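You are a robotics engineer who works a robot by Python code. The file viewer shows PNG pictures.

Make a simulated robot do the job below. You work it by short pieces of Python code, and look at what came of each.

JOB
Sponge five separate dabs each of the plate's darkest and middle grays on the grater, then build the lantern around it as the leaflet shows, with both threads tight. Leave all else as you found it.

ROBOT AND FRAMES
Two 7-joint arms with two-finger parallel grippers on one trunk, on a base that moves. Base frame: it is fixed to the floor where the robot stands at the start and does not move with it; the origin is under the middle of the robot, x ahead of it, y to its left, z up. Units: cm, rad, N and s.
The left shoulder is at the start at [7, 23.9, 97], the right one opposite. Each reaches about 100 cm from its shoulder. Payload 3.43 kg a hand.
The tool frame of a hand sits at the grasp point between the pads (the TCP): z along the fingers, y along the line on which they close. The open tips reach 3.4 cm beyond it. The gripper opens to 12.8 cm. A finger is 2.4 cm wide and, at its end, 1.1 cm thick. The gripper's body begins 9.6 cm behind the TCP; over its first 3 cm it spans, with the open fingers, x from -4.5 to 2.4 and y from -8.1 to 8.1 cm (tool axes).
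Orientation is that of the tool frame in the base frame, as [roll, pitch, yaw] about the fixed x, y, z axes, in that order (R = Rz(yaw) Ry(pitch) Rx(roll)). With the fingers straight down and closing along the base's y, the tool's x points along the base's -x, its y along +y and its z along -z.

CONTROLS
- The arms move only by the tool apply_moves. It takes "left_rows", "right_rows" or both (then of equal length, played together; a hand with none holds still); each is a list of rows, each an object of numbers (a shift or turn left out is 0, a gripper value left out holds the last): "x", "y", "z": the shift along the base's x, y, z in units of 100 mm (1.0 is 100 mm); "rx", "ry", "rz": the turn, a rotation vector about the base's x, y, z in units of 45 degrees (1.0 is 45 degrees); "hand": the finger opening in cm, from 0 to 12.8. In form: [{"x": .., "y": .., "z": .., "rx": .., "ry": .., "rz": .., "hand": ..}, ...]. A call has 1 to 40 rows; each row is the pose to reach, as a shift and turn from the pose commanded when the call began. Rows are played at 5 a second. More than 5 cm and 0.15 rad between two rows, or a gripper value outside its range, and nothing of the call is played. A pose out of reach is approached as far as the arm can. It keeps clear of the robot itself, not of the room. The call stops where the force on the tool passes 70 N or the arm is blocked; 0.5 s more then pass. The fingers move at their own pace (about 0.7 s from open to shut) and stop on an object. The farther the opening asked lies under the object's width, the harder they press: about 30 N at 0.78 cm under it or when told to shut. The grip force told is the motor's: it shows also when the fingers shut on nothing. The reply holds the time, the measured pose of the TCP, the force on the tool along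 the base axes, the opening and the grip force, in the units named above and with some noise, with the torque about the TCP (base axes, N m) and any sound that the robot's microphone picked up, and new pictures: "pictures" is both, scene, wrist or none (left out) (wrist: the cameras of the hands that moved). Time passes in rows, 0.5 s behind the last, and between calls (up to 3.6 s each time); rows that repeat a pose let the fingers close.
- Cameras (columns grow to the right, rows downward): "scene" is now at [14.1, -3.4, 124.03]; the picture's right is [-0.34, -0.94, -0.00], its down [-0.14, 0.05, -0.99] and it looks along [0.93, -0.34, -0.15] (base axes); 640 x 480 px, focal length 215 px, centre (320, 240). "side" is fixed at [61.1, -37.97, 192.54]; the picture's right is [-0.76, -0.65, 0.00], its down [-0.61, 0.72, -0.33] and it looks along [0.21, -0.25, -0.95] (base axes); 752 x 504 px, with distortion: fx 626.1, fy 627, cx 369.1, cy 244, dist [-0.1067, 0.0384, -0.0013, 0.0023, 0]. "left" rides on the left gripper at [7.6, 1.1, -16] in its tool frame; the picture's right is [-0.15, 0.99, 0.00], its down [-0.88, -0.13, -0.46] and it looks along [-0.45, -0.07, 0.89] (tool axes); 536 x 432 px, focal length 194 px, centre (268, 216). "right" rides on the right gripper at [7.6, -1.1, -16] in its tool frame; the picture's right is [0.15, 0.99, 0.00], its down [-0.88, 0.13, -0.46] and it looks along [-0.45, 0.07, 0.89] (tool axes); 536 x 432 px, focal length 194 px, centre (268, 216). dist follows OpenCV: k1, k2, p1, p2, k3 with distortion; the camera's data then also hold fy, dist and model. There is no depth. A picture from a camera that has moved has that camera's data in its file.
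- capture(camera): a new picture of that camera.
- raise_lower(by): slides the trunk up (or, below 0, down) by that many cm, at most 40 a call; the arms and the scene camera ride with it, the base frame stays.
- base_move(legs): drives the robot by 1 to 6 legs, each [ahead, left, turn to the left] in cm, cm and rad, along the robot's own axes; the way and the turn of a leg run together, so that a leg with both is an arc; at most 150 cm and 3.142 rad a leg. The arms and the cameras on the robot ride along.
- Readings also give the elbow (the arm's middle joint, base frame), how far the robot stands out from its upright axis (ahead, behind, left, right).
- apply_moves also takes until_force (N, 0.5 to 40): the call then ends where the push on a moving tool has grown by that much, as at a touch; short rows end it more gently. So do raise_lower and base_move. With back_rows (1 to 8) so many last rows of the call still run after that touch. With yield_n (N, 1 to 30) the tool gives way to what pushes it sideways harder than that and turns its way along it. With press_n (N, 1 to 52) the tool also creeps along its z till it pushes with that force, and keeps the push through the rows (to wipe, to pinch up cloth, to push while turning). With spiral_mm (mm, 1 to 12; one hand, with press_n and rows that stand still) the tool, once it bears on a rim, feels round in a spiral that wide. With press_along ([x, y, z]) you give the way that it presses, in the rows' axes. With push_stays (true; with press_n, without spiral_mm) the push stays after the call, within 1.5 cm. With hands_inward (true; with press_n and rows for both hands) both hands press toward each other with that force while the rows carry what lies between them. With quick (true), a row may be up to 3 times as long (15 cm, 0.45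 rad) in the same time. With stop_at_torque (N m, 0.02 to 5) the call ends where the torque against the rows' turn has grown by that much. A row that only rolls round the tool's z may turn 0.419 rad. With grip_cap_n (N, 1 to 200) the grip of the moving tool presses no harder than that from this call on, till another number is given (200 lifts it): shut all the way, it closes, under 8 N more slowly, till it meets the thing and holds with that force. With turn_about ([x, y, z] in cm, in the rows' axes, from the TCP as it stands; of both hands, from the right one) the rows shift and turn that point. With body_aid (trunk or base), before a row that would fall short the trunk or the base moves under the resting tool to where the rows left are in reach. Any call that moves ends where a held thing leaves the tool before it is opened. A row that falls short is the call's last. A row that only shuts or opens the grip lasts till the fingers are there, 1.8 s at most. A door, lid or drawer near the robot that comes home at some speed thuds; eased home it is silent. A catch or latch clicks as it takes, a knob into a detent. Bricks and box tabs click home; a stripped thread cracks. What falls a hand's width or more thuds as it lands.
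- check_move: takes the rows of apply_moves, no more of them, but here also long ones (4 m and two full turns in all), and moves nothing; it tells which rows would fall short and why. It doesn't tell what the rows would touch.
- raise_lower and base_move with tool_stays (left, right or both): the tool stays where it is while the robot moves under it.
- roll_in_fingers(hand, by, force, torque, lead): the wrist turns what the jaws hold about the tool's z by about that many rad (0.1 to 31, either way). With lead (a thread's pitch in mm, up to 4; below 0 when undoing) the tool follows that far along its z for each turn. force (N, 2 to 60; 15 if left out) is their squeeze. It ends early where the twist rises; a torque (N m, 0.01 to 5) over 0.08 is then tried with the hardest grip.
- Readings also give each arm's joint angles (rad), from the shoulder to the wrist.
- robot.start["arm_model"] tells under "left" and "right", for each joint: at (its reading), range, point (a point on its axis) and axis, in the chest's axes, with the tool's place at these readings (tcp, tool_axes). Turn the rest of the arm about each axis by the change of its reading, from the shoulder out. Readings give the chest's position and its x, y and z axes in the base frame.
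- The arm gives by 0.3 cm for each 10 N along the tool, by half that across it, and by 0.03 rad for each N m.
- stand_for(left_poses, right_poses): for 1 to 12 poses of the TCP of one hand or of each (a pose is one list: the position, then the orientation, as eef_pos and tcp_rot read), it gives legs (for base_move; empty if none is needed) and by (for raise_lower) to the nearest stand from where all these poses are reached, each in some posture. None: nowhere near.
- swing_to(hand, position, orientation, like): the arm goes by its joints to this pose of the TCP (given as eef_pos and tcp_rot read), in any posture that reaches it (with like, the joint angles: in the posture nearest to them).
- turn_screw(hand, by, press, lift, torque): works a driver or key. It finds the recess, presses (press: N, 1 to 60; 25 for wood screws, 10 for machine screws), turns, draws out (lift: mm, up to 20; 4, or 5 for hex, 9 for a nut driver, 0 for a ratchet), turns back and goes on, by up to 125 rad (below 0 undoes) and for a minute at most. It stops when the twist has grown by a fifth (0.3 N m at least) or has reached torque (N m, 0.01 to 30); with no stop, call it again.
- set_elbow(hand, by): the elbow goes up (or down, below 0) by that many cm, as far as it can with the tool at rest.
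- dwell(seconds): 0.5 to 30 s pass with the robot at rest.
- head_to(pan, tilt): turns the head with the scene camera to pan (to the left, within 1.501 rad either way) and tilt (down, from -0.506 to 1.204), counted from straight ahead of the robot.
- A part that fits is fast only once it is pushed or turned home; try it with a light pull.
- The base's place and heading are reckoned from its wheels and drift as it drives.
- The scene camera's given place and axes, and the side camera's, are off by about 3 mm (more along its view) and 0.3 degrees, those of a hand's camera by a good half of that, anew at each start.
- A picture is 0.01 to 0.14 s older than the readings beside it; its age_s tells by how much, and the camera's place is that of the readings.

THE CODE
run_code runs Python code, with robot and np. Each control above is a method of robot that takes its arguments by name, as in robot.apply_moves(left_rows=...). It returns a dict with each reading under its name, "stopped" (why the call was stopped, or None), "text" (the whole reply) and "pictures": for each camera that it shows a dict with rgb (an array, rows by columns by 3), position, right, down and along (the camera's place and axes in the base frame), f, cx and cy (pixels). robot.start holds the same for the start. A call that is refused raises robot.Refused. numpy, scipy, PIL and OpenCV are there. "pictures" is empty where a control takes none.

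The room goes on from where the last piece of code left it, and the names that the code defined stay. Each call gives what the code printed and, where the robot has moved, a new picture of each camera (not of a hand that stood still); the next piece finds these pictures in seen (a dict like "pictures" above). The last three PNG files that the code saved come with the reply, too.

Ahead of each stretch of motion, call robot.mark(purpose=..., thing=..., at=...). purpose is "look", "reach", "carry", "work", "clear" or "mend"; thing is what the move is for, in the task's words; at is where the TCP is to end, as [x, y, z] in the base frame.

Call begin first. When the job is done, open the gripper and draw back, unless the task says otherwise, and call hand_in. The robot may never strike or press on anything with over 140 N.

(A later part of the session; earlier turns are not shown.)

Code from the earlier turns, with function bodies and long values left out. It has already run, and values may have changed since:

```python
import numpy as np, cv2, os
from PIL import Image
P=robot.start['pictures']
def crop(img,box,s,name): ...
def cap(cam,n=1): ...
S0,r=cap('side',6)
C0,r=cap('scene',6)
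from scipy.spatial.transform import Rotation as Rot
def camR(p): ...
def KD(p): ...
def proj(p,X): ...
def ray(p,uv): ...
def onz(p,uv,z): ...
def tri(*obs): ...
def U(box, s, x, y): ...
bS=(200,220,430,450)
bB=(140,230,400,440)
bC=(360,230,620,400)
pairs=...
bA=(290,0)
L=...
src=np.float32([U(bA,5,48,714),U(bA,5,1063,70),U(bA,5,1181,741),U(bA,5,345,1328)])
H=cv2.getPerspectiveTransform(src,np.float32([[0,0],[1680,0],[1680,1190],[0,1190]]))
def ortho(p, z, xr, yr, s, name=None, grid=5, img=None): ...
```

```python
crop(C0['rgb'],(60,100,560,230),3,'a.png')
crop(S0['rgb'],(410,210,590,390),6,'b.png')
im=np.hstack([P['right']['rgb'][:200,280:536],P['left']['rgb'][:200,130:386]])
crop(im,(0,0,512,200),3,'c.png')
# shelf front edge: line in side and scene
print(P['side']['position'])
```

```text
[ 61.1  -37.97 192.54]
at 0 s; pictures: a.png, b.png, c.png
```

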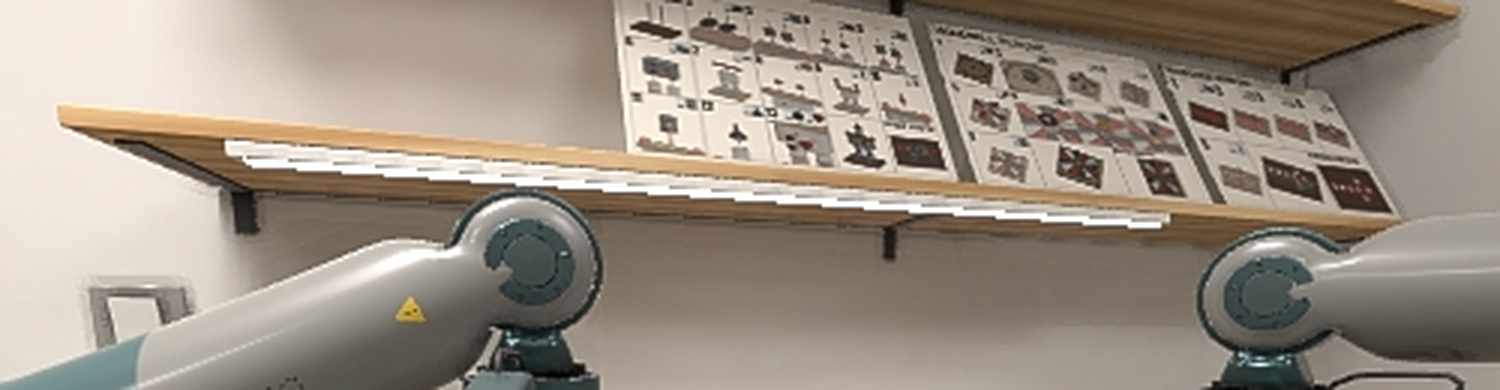

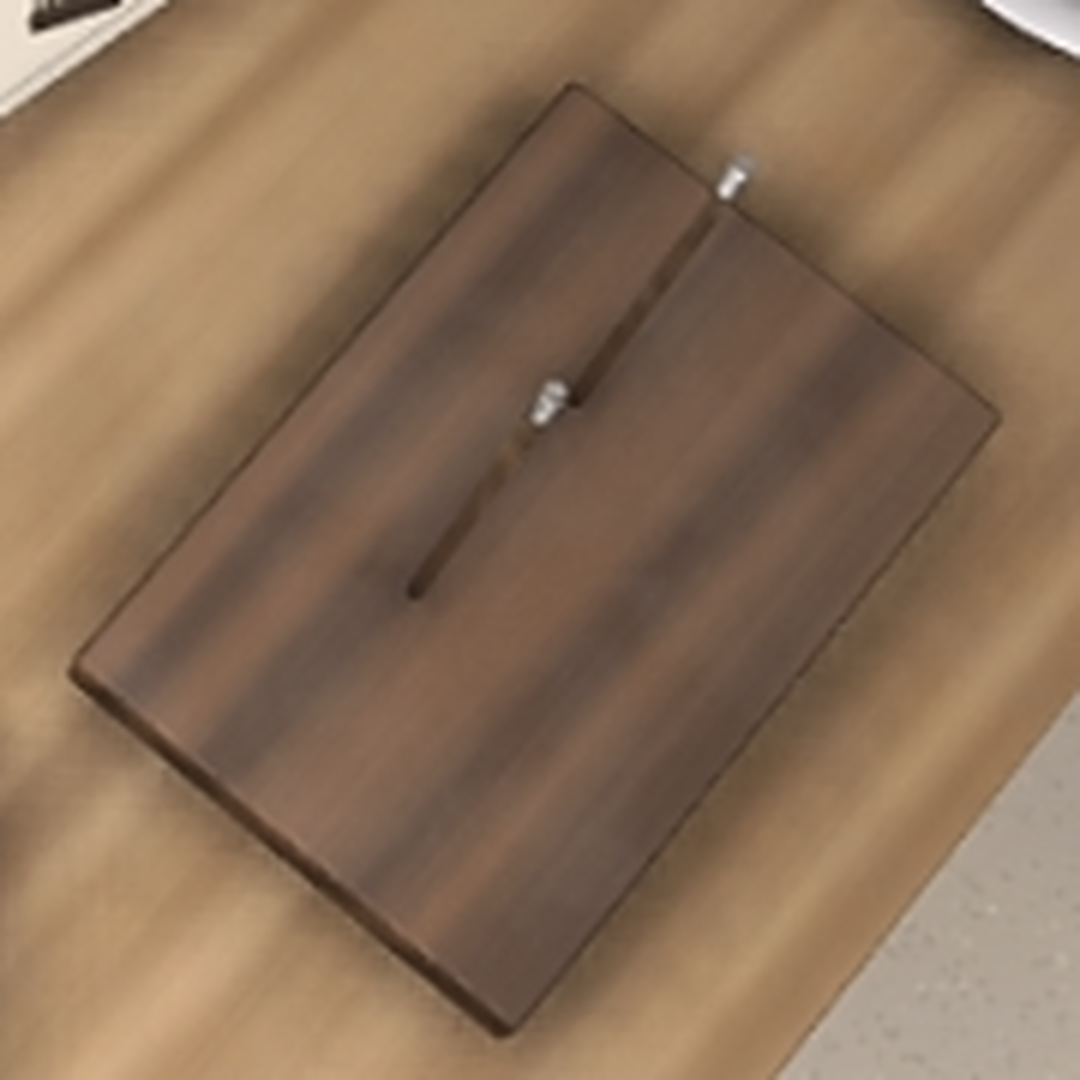

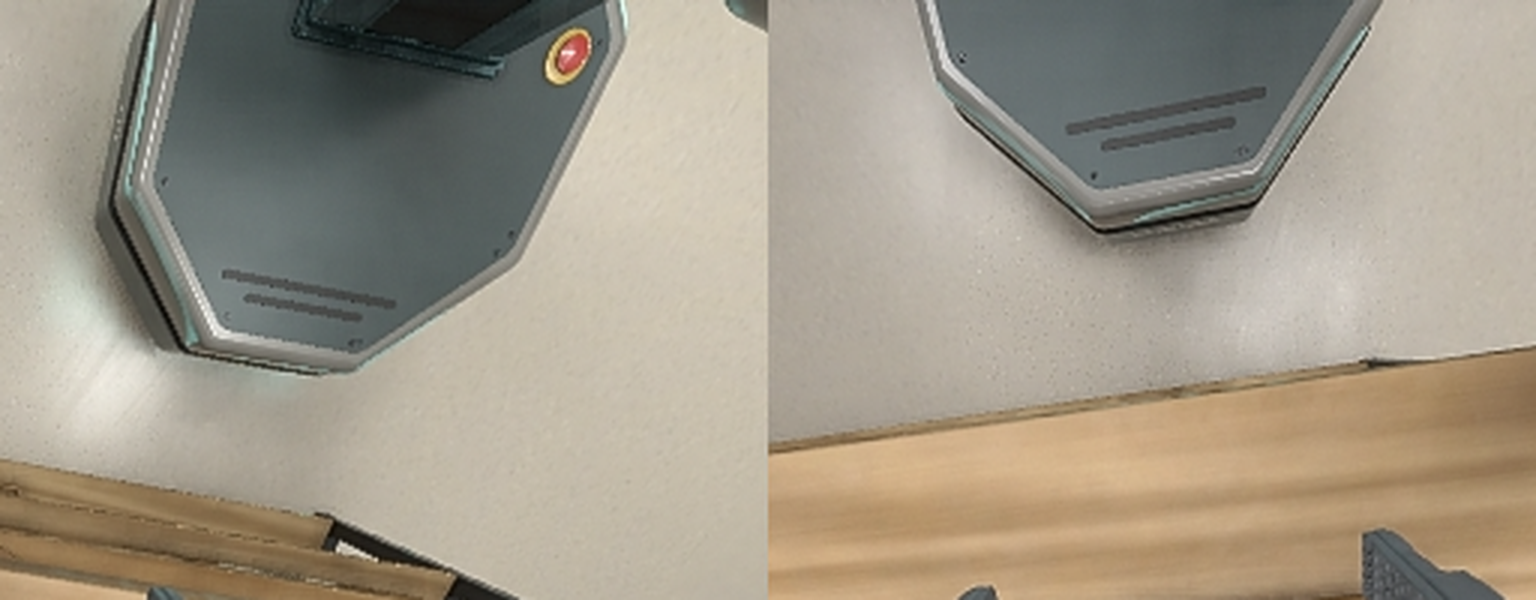

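```python
def vert_top(p,uv,xy):
    o,d=ray(p,uv); t=np.dot(np.array(xy)-o[:2],d[:2])/np.dot(d[:2],d[:2]); return o+d*t
bR=(410,210)
for f,t in [((413,595),(555,385)),((574,402),(740,162))]:
    F=onz(S0,U(bR,6,*f),81.0); print('rod',F,vert_top(S0,U(bR,6,*t),F[:2]))
# shelf edge: planes through each camera
def plane(p,a,b):
    o,d1=ray(p,a);_,d2=ray(p,b);n=np.cross(d1,d2);return o,n/np.linalg.norm(n)
o1,n1=plane(C0,U((60,100),3,60,107),U((60,100),3,1380,222))
print('side edge pts')
for uv in [(100,283),(250,150),(350,58)]:
    o,d=ray(S0,uv); print(o+d*np.dot(o1-o,n1)/np.dot(d,n1))
# base outline
for a,b in [((228,316),(1094,176)),((355,343),(1243,152)),((164,182),(962,59))]:
    print(tri((P['right'],(280+a[0]/3,a[1]/3)),(P['left'],(130+(b[0]-768)/3,b[1]/3))))
for a in [(97,215),(165,345),(330,376),(137,20)]:
    print(onz(P['right'],(280+a[0]/3,a[1]/3),5),onz(P['right'],(280+a[0]/3,a[1]/3),15))
for a in [(1100,237),(1252,215),(957,112),(1370,30)]:
    print(onz(P['left'],(130+(a[0]-768)/3,a[1]/3),5),onz(P['left'],(130+(a[0]-768)/3,a[1]/3),15))
AM=robot.start['arm_model']
def rotv(v): return Rot.from_rotvec(v).as_matrix()
def fk(h,q,full=False):
    m=AM[h]; R=np.eye(3); t=np.zeros(3); pts=[];axs=[]
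    for i in range(7):
        a=np.array(m['axis'][i]);a=a/np.linalg.norm(a); p=np.array(m['point'][i])
        pts.append(R@p+t);axs.append(R@a)
        Ri=rotv(a*(q[i]-m['at'][i])); t=R@(p-Ri@p)+t; R=R@Ri
    T=np.array(m['tool_axes']).T
    out=(R@np.array(m['tcp'])+t,R@T)
    return out+(np.array(pts),np.array(axs)) if full else out
for h in ['left','right']:
    p,R,pts,ax=fk(h,np.zeros(7),True); print(h,p,'\n',R,'\n',pts,'\n',ax)
```

```text
rod [ 62.771 -70.715  81.   ] [ 62.963 -70.704 103.287]
rod [ 62.649 -78.82   81.   ] [ 62.872 -78.81  102.618]
side edge pts
[ 87.64  -33.65  142.006]
[ 86.604 -51.167 141.754]
[ 86.221 -64.604 141.662]
(array([ 23.757, -10.22 ,  26.906]), [0.15, 0.15])
(array([24.183,  8.673, 26.637]), [0.26, 0.26])
(array([ 10.859, -23.276,  26.957]), [0.22, 0.22])
[ 11.346 -27.275   5.   ] [ 13.273 -28.887  15.   ]
[ 27.446 -11.08    5.   ] [ 27.954 -14.12   15.   ]
[27.892 19.278  5.   ] [28.361 13.56  15.   ]
[-11.269 -27.261   5.   ] [ -7.347 -28.874  15.   ]
[ 26.492 -12.794   5.   ] [ 28.077 -11.869  15.   ]
[27.186 11.937  5.   ] [28.711 10.706 15.   ]
[  8.155 -30.83    5.   ] [ 11.339 -28.332  15.   ]
[ 8.105 30.676  5.   ] [11.292 27.812 15.   ]
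left [   7.025   23.941 -100.069] 
 [[-1.    -0.     0.003]
 [-0.     1.    -0.002]
 [-0.003 -0.002 -1.   ]] 
 [[  6.69   16.49    0.03 ]
 [  6.693  24.11    0.016]
 [  6.726  24.085 -12.835]
 [ 10.092  24.043 -42.806]
 [  6.863  24.025 -53.579]
 [  6.942  23.988 -76.469]
 [  6.963  23.978 -81.969]] 
 [[ 0.    -1.     0.002]
 [ 1.    -0.     0.003]
 [-0.003  0.002  1.   ]
 [-0.    -1.     0.002]
 [-0.003  0.002  1.   ]
 [-0.    -1.     0.002]
 [-0.003  0.002  1.   ]]
right [  7.03  -23.953 -99.998] 
 [[-1.    -0.     0.003]
 [-0.     1.    -0.002]
 [-0.003 -0.002 -1.   ]] 
 [[  6.69  -16.16    0.08 ]
 [  6.69  -23.78    0.1  ]
 [  6.728 -23.8   -12.748]
 [ 10.094 -23.855 -42.728]
 [  6.867 -23.871 -53.513]
 [  6.948 -23.913 -76.398]
 [  6.965 -23.921 -81.898]] 
 [[ 0.    -1.     0.002]
 [-1.    -0.    -0.003]
 [ 0.003 -0.002 -1.   ]
 [ 0.    -1.     0.002]
 [ 0.003 -0.002 -1.   ]
 [ 0.    -1.     0.002]
 [ 0.003 -0.002 -1.   ]]
at 0 s; pictures: none, as the robot has not moved
```

```python
a=ortho(P['right'],0,(-60,60),(-170,60),6,None,20)
Image.fromarray(a).save('a.png')
for i in range(4):
    p=robot.capture(camera='left')['pictures']['left']; print(p['position'],p['along'],p['right'])
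r=robot.check_move(left_rows=[{'x':1.0,'z':0.5}]); print(r)
def Rz(a): return rotv([0,0,a])
def Ry(a): return rotv([0,a,0])
def Rx(a): return rotv([a,0,0])
R0=np.diag([-1.,1,-1])
D=np.radians
def Rdown(yaw,tilt=0,side=0):
    # yaw in deg: 0 = camera on the -x side, closing along y. tilt>0: fingers lean away from the camera side
    return Rz(D(yaw))@Ry(-D(tilt))@Rx(D(side))@R0
def rpy(R): return Rot.from_matrix(R).as_euler('xyz')
def Rrpy(a): return Rot.from_euler('xyz',a).as_matrix()
print(rpy(R0), Rrpy(robot.start['left_tcp_rot']), Rdown(0,30))
def chest_of(x,y,hd,z): return np.array([x,y,z]),Rz(D(hd))
def ik(h,pos,R,chest,q0,iters=200,bias=None):
    c,Rc=chest; pt=Rc.T@(np.array(pos)-c); Rt=Rc.T@R
    rg=np.array(AM[h]['range']); q=np.array(q0,float)
    for it in range(iters):
        p,Rr,pts,ax=fk(h,q,True)
        e=np.r_[(pt-p)/30,Rot.from_matrix(Rt@Rr.T).as_rotvec()]
        if np.linalg.norm(e)<2e-4: break
        J=np.vstack([np.cross(ax,p-pts).T/30,ax.T])
        m=np.minimum(q-rg[:,0],rg[:,1]-q); w=np.clip(m/0.25,0.03,1)
        Jw=J*w; dq=w*(Jw.T@np.linalg.solve(Jw@Jw.T+1e-3*np.eye(6),e))
        n=np.abs(dq).max()
        if n>0.25: dq*=0.25/n
        q=np.clip(q+dq,rg[:,0]+0.01,rg[:,1]-0.01)
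    p,Rr,pts,ax=fk(h,q,True)
    return q,np.linalg.norm(pt-p)+30*Rot.from_matrix(Rt@Rr.T).magnitude(),pts@Rc.T+c
def marg(h,q):
    rg=np.array(AM[h]['range']); return np.minimum(q-rg[:,0],rg[:,1]-q).min()
rng=np.random.default_rng(0)
def iks(h,pos,R,chest,n=12):
    rg=np.array(AM[h]['range']); out=[]
    for i in range(n):
        q,e,pts=ik(h,pos,R,chest,rg[:,0]+rng.random(7)*(rg[:,1]-rg[:,0]),80)
        if e<0.05: out.append((marg(h,q),q,pts))
    out.sort(key=lambda t:-t[0]); return out
ch=chest_of(11.5,-42,-32,112)
ql=robot.start['left_joint angles']; qr=robot.start['right_joint angles']
for nm,pos,R in [('grater',(97,-46.5,89),Rdown(30)),('candle',(93,-8.3,85),Rdown(20)),('batt',(95.5,-17.3,85),Rdown(0)),('cap',(81.5,15.5,84),Rdown(90)),('fence',(88,-8.5,87),Rdown(90)),('fence',(88,-8.5,87),Rdown(-90)),('post',(99,12,95),Rdown(20,60)),('bead',(64,15.5,83),Rdown(45)),('bead',(100,-14.5,83),Rdown(0)),('base',(74,-46,88),Rdown(22))]:
    q,e,pts=ik('left',pos,R,ch,ql); print(nm,q,round(e,2),round(marg('left',q),2),pts[3])
for nm,pos,R in [('sp1',(63,-103,85),Rdown(0)),('sp1',(63,-103,85),Rdown(-90)),('pud',(54,-111,85),Rdown(-45)),('base',(68,-52,86),Rdown(22,30))]:
    q,e,pts=ik('right',pos,R,ch,qr); print(nm,q,round(e,2),round(marg('right',q),2),pts[3])
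```

```text
[ 44.67  -2.18 119.7 ] [ 0.451 -0.065 -0.89 ] [0.146 0.989 0.002]
[ 44.67  -2.18 119.7 ] [ 0.451 -0.065 -0.89 ] [0.146 0.989 0.002]
[ 44.67  -2.18 119.7 ] [ 0.451 -0.065 -0.89 ] [0.146 0.989 0.002]
[ 44.67  -2.18 119.7 ] [ 0.451 -0.065 -0.89 ] [0.146 0.989 0.002]
{'stopped': None, 'text': 'every row is in reach', 'every row is in reach': '', 'pictures': {}}
[3.142 0.    3.142] [[-1.     0.003 -0.001]
 [ 0.003  1.     0.002]
 [ 0.001  0.002 -1.   ]] [[-0.866  0.     0.5  ]
 [ 0.     1.     0.   ]
 [-0.5    0.    -0.866]]
grater [ 1.203  0.52  -0.583  1.001 -2.332  1.99  -1.912] 0.0 0.02 [ 71.372 -27.766 100.95 ]
candle [ 0.608  1.075 -0.064  1.287 -2.177  1.978 -2.474] 0.0 0.03 [62.115 -0.918 96.983]
batt [ 0.807  0.959 -0.256  1.248 -2.221  1.986 -2.717] 0.0 0.02 [65.647 -6.648 96.83 ]
cap [ 0.699  1.803 -1.146  1.266 -1.258  1.223 -1.562] 0.0 0.76 [ 49.486  12.67  118.116]
fence [ 0.399  1.19   0.022  1.515 -1.979  1.972 -1.078] 0.0 0.04 [58.835  3.756 98.662]
fence [ 2.373  1.437 -2.556  1.901 -1.798  1.348 -2.992] 29.99 0.01 [ 58.393   6.908 115.469]
post [ 0.862  1.801 -1.207  1.595 -2.562  0.669 -1.7  ] 0.0 0.3 [ 48.689  13.203 117.226]
bead [-0.827  0.857  1.326  1.796 -1.981  1.994 -2.315] 0.0 0.01 [32.679 13.79  93.973]
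bead [ 0.909  0.837 -0.108  0.955 -2.528  1.944 -2.992] 0.0 0.01 [ 67.77  -11.534  96.82 ]
base [ 1.051  0.811 -0.85   1.956 -1.793  1.995 -1.23 ] 0.0 0.01 [ 69.474 -15.198  98.407]
sp1 [-1.142  2.556  0.805  1.291  2.074 -1.045  0.031] 16.53 0.01 [  22.367 -102.423  125.582]
sp1 [-1.142  2.556  0.805  1.291  2.074 -1.045  1.601] 16.54 0.01 [  22.367 -102.423  125.582]
pud [-1.142  2.556  0.625  1.257  2.194 -1.029  0.594] 5.22 0.01 [  22.12  -102.705  125.13 ]
base [-1.142  2.556  1.145  2.136  1.002 -0.739  1.281] 41.49 0.01 [  22.579 -101.946  126.556]
at 0 s; pictures: scene, side, a.png
```

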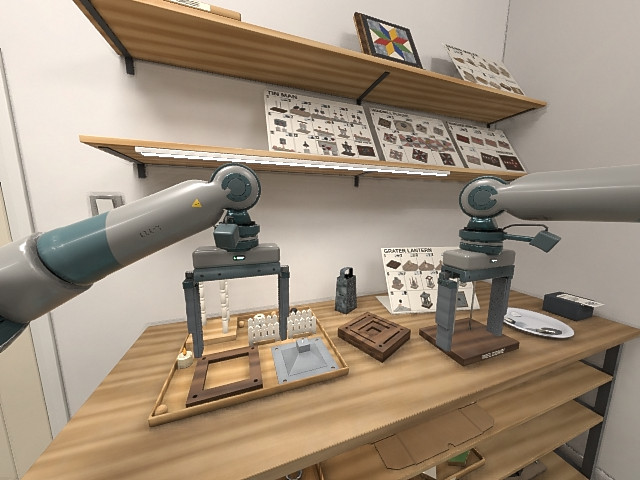

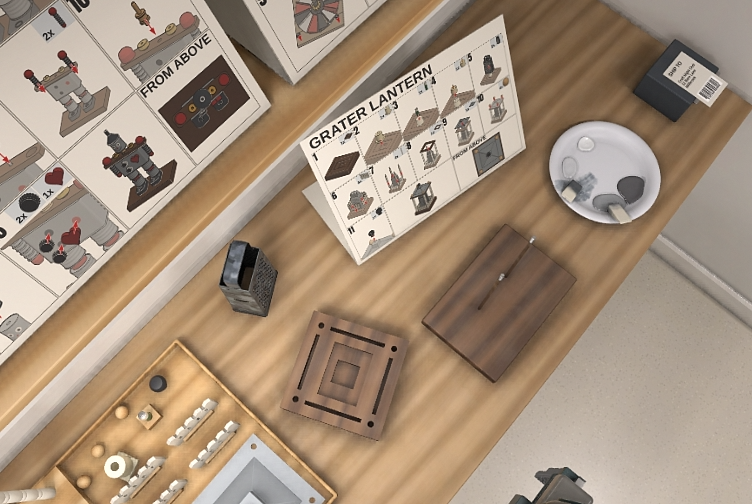

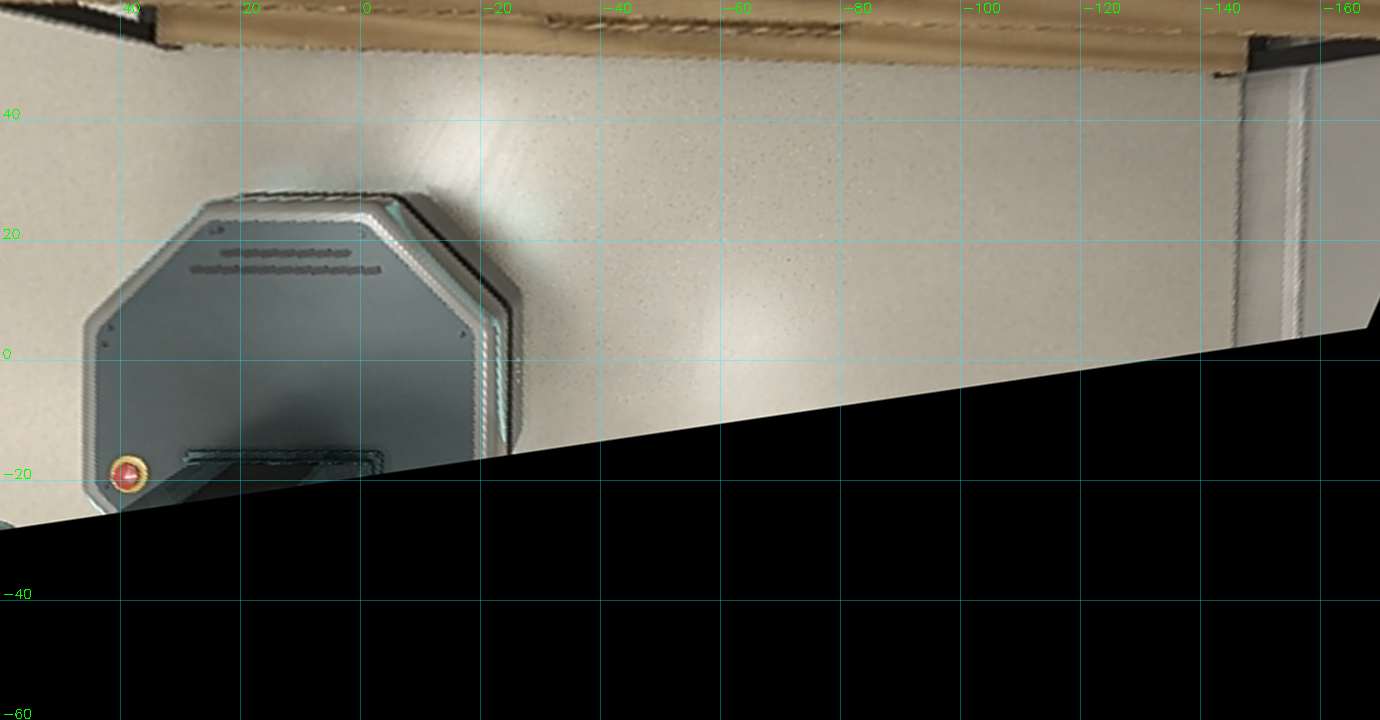

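```python
L0,_=cap('left',3); RR0,_=cap('right',3)
LOG=[]
st=robot.start
def keep(r):
    global st
    if 'left_eef_pos' in r: st=r; LOG.append({k:v for k,v in r.items() if k!='pictures'})
    return r
def brief(r,hs=('left','right')):
    print('t',r.get('clock'),'stopped:',r['stopped'])
    for h in hs:
        if h+'_eef_pos' in r:
            print(' ',h,np.array(r[h+'_eef_pos']),np.array(r[h+'_tcp_rot']),'F',r[h+'_wrist_force'],'M',r[h+'_moment'],'w',r[h+'_width'],'g',r[h+'_grip_force'],'\n     q',r[h+'_joint angles'],'elb',r[h+'_elbow'])
    known=('stopped','text','clock','pictures','trunk travel left (down, up)','robot x, y, heading','stands out','chest position','chest axes','head pan, tilt')
    ex={k:v for k,v in r.items() if k not in known and not k.startswith(('left_','right_'))}
    ex.update({k:v for k,v in r.items() if k.startswith(('left_','right_')) and k.split('_',1)[1] not in ('eef_pos','tcp_rot','wrist_force','moment','width','grip_force','joint angles','elbow')})
    if ex: print('  extra',ex)
def leg_to(x,y,hd):
    x0,y0,h0=st['robot x, y, heading']; th=D(hd)-h0
    d=Rz(-h0)[:2,:2]@np.array([x-x0,y-y0])
    if abs(th)<1e-4: return [d[0],d[1],0.]
    V=np.array([[np.sin(th)/th,-(1-np.cos(th))/th],[(1-np.cos(th))/th,np.sin(th)/th]])
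    v=np.linalg.solve(V,d); return [float(v[0]),float(v[1]),float(th)]
robot.mark(purpose='reach',thing='grater',at=[97,-46.5,89])
r=keep(robot.raise_lower(by=22)); print(r['text'])
lg=leg_to(5,-35,-32); print(lg)
r=keep(robot.base_move(legs=[lg])); print(r['text'])
```

```text
clock: 3.4
left_eef_pos: [52.15, -3.17, 125.59]
left_tcp_rot: [3.14, -0.001, 3.139]
left_wrist_force: [-0.3, 0.5, -0.4]
left_moment: [0.04, 0.0, 0.01]
left_width: 12.82
left_grip_force: 0.0
left_joint angles: [1.901, 0.138, -1.173, 1.515, -1.236, 2.009, -1.623]
left_elbow: [47.24, 26.97, 134.27]
right_eef_pos: [40.93, -44.44, 124.45]
right_tcp_rot: [3.138, -0.003, -3.141]
right_wrist_force: [0.0, -0.6, -0.3]
right_moment: [0.02, 0.02, -0.03]
right_width: 12.79
right_grip_force: 0.0
right_joint angles: [0.038, 2.243, 0.262, 1.955, 2.3, -1.559, 0.459]
right_elbow: [9.05, -56.92, 146.44]
trunk travel left (down, up): [-67.0, 27.0]
robot x, y, heading: [0.11, -0.13, -0.002]
stands out: [57.9, 29.9, 34.2, 65.9]
chest position: [0.42, -0.19, 119.01]
chest axes: [[1.0, 0.0, -0.0033], [0.0, 1.0, 0.0018], [0.0033, -0.0018, 1.0]]
head pan, tilt: [-0.351, 0.143]
[14.530993181309713, -32.57573653868609, -0.5565053606381855]
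clock: 6.1
left_eef_pos: [48.41, -64.77, 125.49]
left_tcp_rot: [3.138, -0.004, 2.597]
left_wrist_force: [-0.3, -0.7, -0.7]
left_moment: [0.02, 0.0, -0.01]
left_width: 12.82
left_grip_force: 0.0
left_joint angles: [1.902, 0.136, -1.175, 1.513, -1.236, 2.011, -1.623]
left_elbow: [59.9, -36.31, 134.06]
right_eef_pos: [17.28, -94.16, 124.29]
right_tcp_rot: [3.138, -0.001, 2.597]
right_wrist_force: [0.3, 0.4, -0.6]
right_moment: [0.01, -0.02, -0.01]
right_width: 12.79
right_grip_force: 0.0
right_joint angles: [0.04, 2.241, 0.262, 1.955, 2.3, -1.56, 0.459]
right_elbow: [-16.59, -88.22, 146.28]
trunk travel left (down, up): [-67.0, 27.0]
robot x, y, heading: [5.17, -35.06, -0.544]
stands out: [57.9, 29.9, 34.0, 66.1]
chest position: [5.65, -35.32, 118.8]
chest axes: [[0.8555, -0.5178, -0.0035], [0.5178, 0.8555, 0.0029], [0.0015, -0.0043, 1.0]]
head pan, tilt: [-0.351, 0.143]
at 6 s; pictures: scene, right, left, side
```

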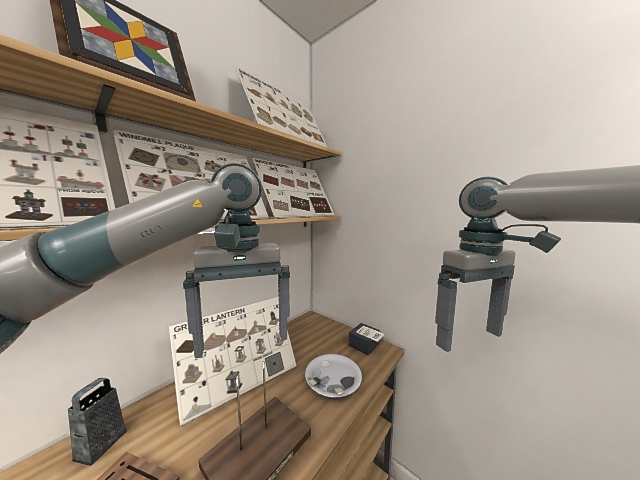

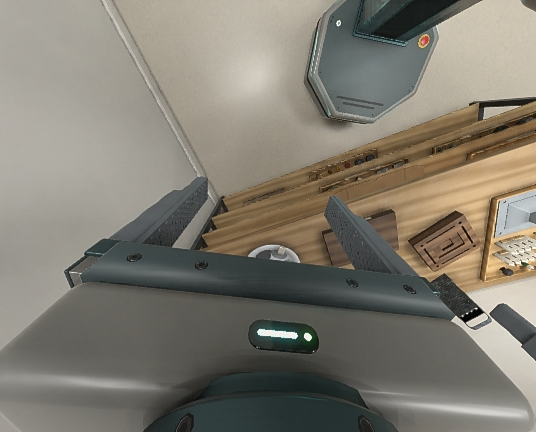

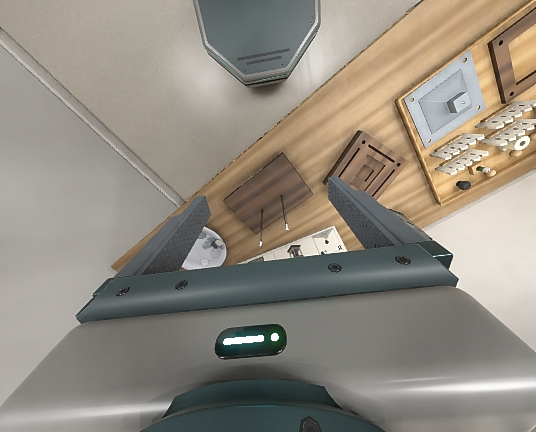

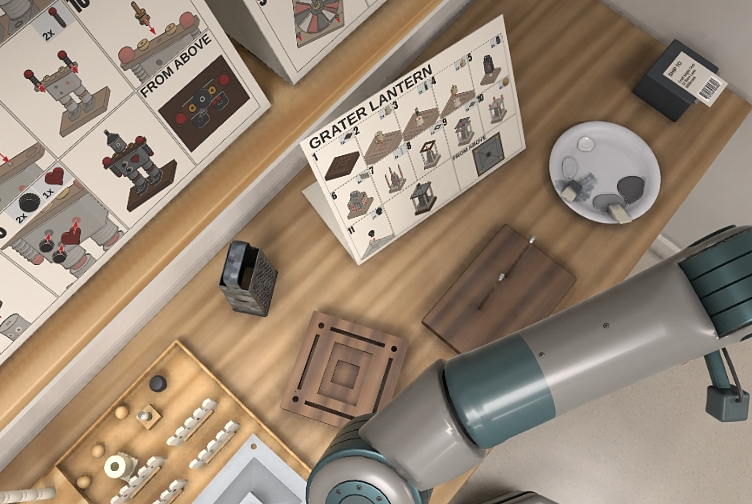

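```python
V1={k:dict(v) for k,v in seen.items()}
ortho(seen['right'],8,(-30,70),(-110,30),7,'a.png',10)
ortho(seen['left'],8,(-30,70),(-110,30),7,'b.png',10)
ortho(seen['left'],82,(50,110),(-80,0),14,'c.png',10);
```

```text
at 6 s; pictures: a.png, b.png, c.png
```

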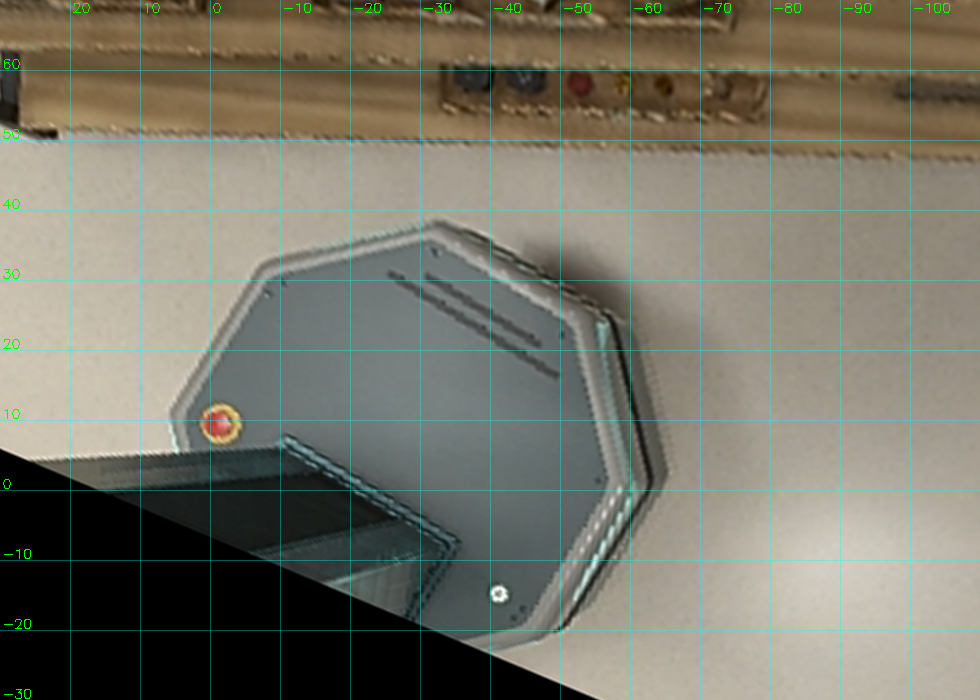

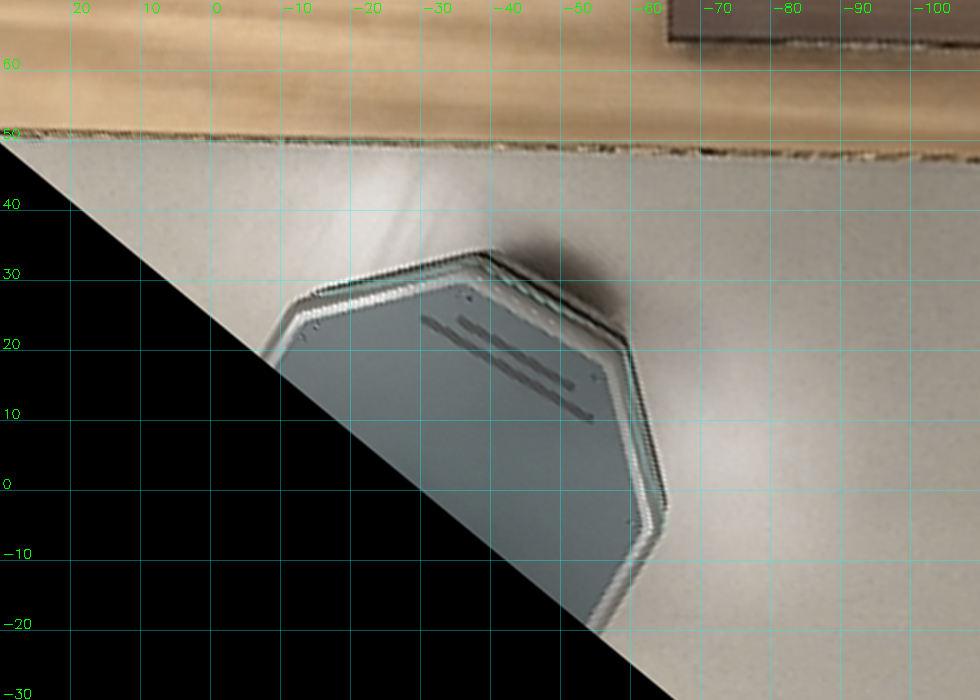

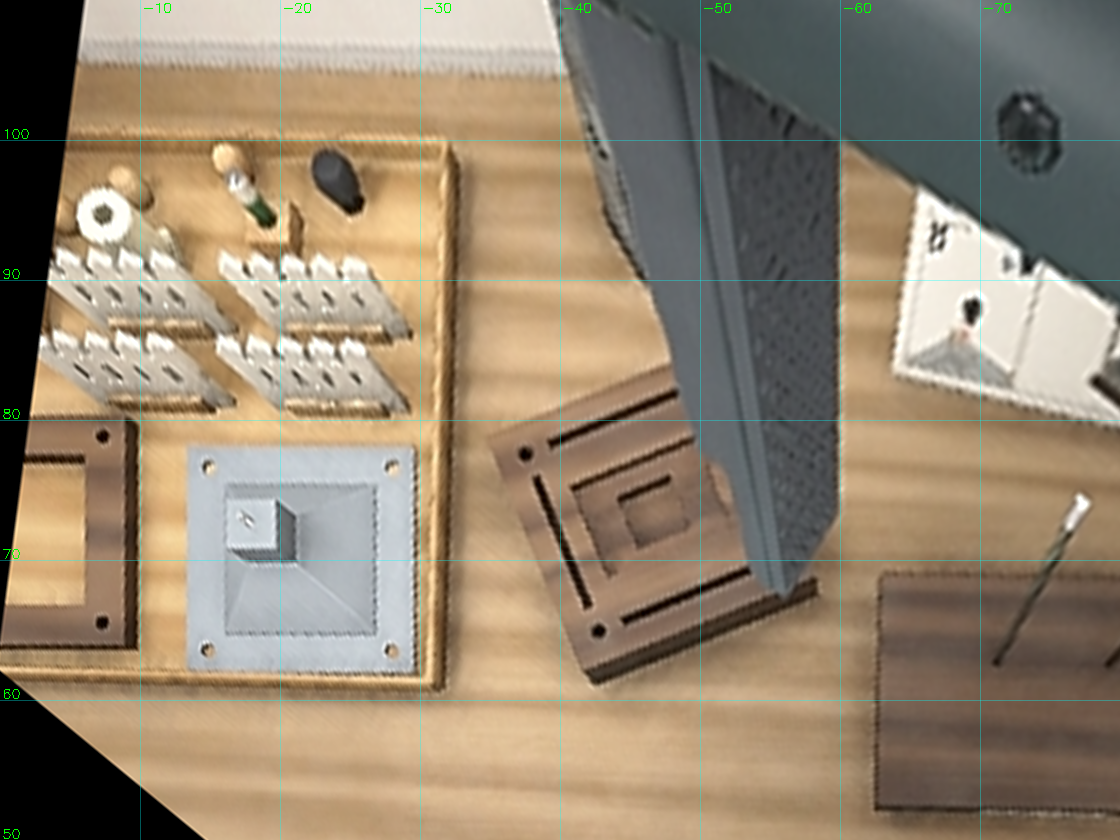

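```python
lg=leg_to(14,-42,-32); print(lg)
r=keep(robot.base_move(legs=[lg])); brief(r); print(r['robot x, y, heading'],r['chest position'])
r=keep(robot.head_to(pan=0.35,tilt=0.85)); print(r['head pan, tilt'])
```

```text
[11.156959934884092, -1.2872282686070504, -0.014505360638185416]
t 8.4 stopped: None
  left [ 56.93 -72.51 125.6 ] [ 3.139 -0.001  2.581] F [-0.8, 0.1, 0.0] M [-0.01, 0.03, 0.02] w 12.82 g 0.1 
     q [1.902, 0.136, -1.173, 1.511, -1.237, 2.009, -1.623] elb [68.22, -44.14, 134.23]
  right [  25.44 -101.35  124.37] [3.14  0.    2.581] F [0.1, -0.1, 0.8] M [-0.05, -0.01, -0.01] w 12.79 g 0.1 
     q [0.038, 2.241, 0.262, 1.955, 2.299, -1.559, 0.459] elb [-8.42, -95.15, 146.41]
[14.28, -41.74, -0.559] [14.7, -42.43, 118.92]
[0.353, 0.85]
at 10 s; pictures: scene, right, left, side
```

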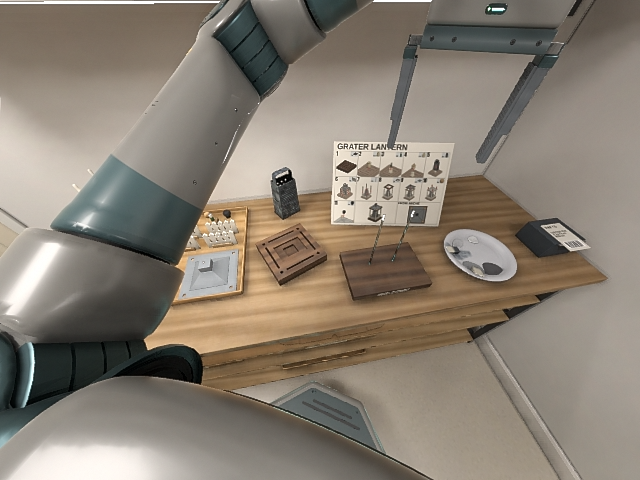

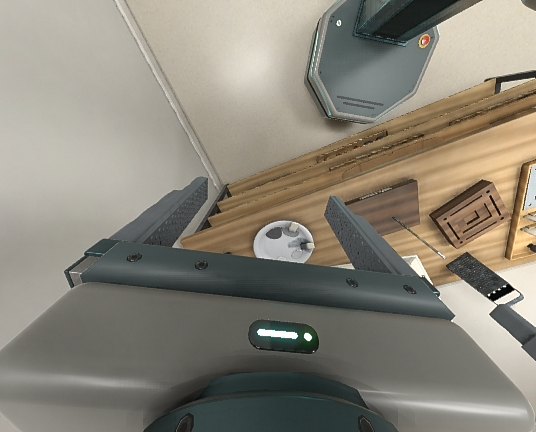

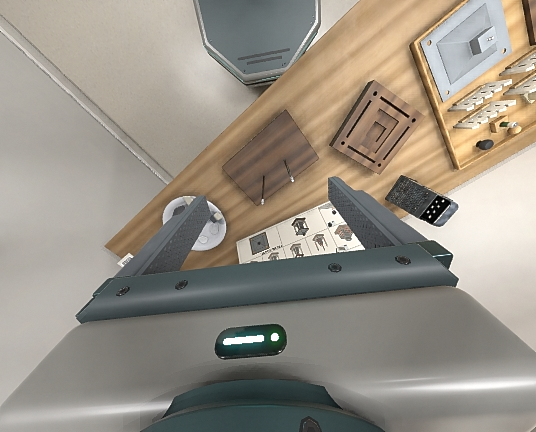

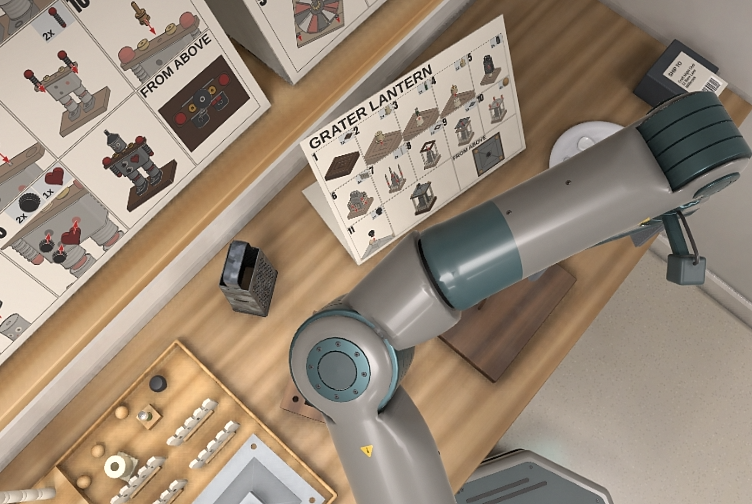

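```python
VIEWS={}
def fixp(p,cam):
    p=dict(p); p['cam']=cam
    if cam!='side' and not p.get('fixed'):
        p['cx']-=0.5; p['cy']-=0.5
    p['fixed']=True; p.pop('ims',None); return p
def grab(cam,name=None,n=3):
    p,_=cap(cam,n); p=fixp(p,cam); p['stand']=2
    if name: VIEWS[name]=p
    return p
for nm,p,cam,sd in [('S0',S0,'side',0),('C0',C0,'scene',0),('L0',L0,'left',0),('R0',RR0,'right',0),('L1',V1['left'],'left',1),('R1',V1['right'],'right',1),('C1',V1['scene'],'scene',1)]:
    VIEWS[nm]=fixp(p,cam); VIEWS[nm]['stand']=sd
for c,n in [('left','L2'),('right','R2'),('scene','C2')]: grab(c,n)
ims=[ortho(VIEWS[n],82,(58,104),(-62,-8),12,None,10) for n in ['S0','L2','R2','C2']]
Image.fromarray(np.vstack([np.hstack(ims[:2]),np.hstack(ims[2:])])).save('a.png')
def tile(items,name,cols=None,sz=500):
    # items: (view, centre uv, half size)
    out=[]
    for p,uv,hs in items:
        s=sz/(2*hs); M=np.float32([[s,0,sz/2-0.5-s*uv[0]],[0,s,sz/2-0.5-s*uv[1]]])
        out.append(cv2.warpAffine(p['rgb'],M,(sz,sz),flags=cv2.INTER_CUBIC))
    cols=cols or len(out)
    while len(out)%cols: out.append(np.zeros_like(out[0]))
    im=np.vstack([np.hstack(out[i:i+cols]) for i in range(0,len(out),cols)])
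    if name: Image.fromarray(im).save(name)
    return im
tile([(VIEWS['L2'],(422,200),45),(VIEWS['R2'],(485,278),45),(VIEWS['C2'],(285,193),35),(VIEWS['C1'],(97,420),50)],'b.png',2,600)
tile([(VIEWS['L2'],(195,222),35),(VIEWS['R2'],(283,243),35),(VIEWS['C2'],(480,255),42),(VIEWS['C1'],(333,375),35)],'c.png',2,600);
```

```text
at 10 s; pictures: a.png, b.png, c.png
```

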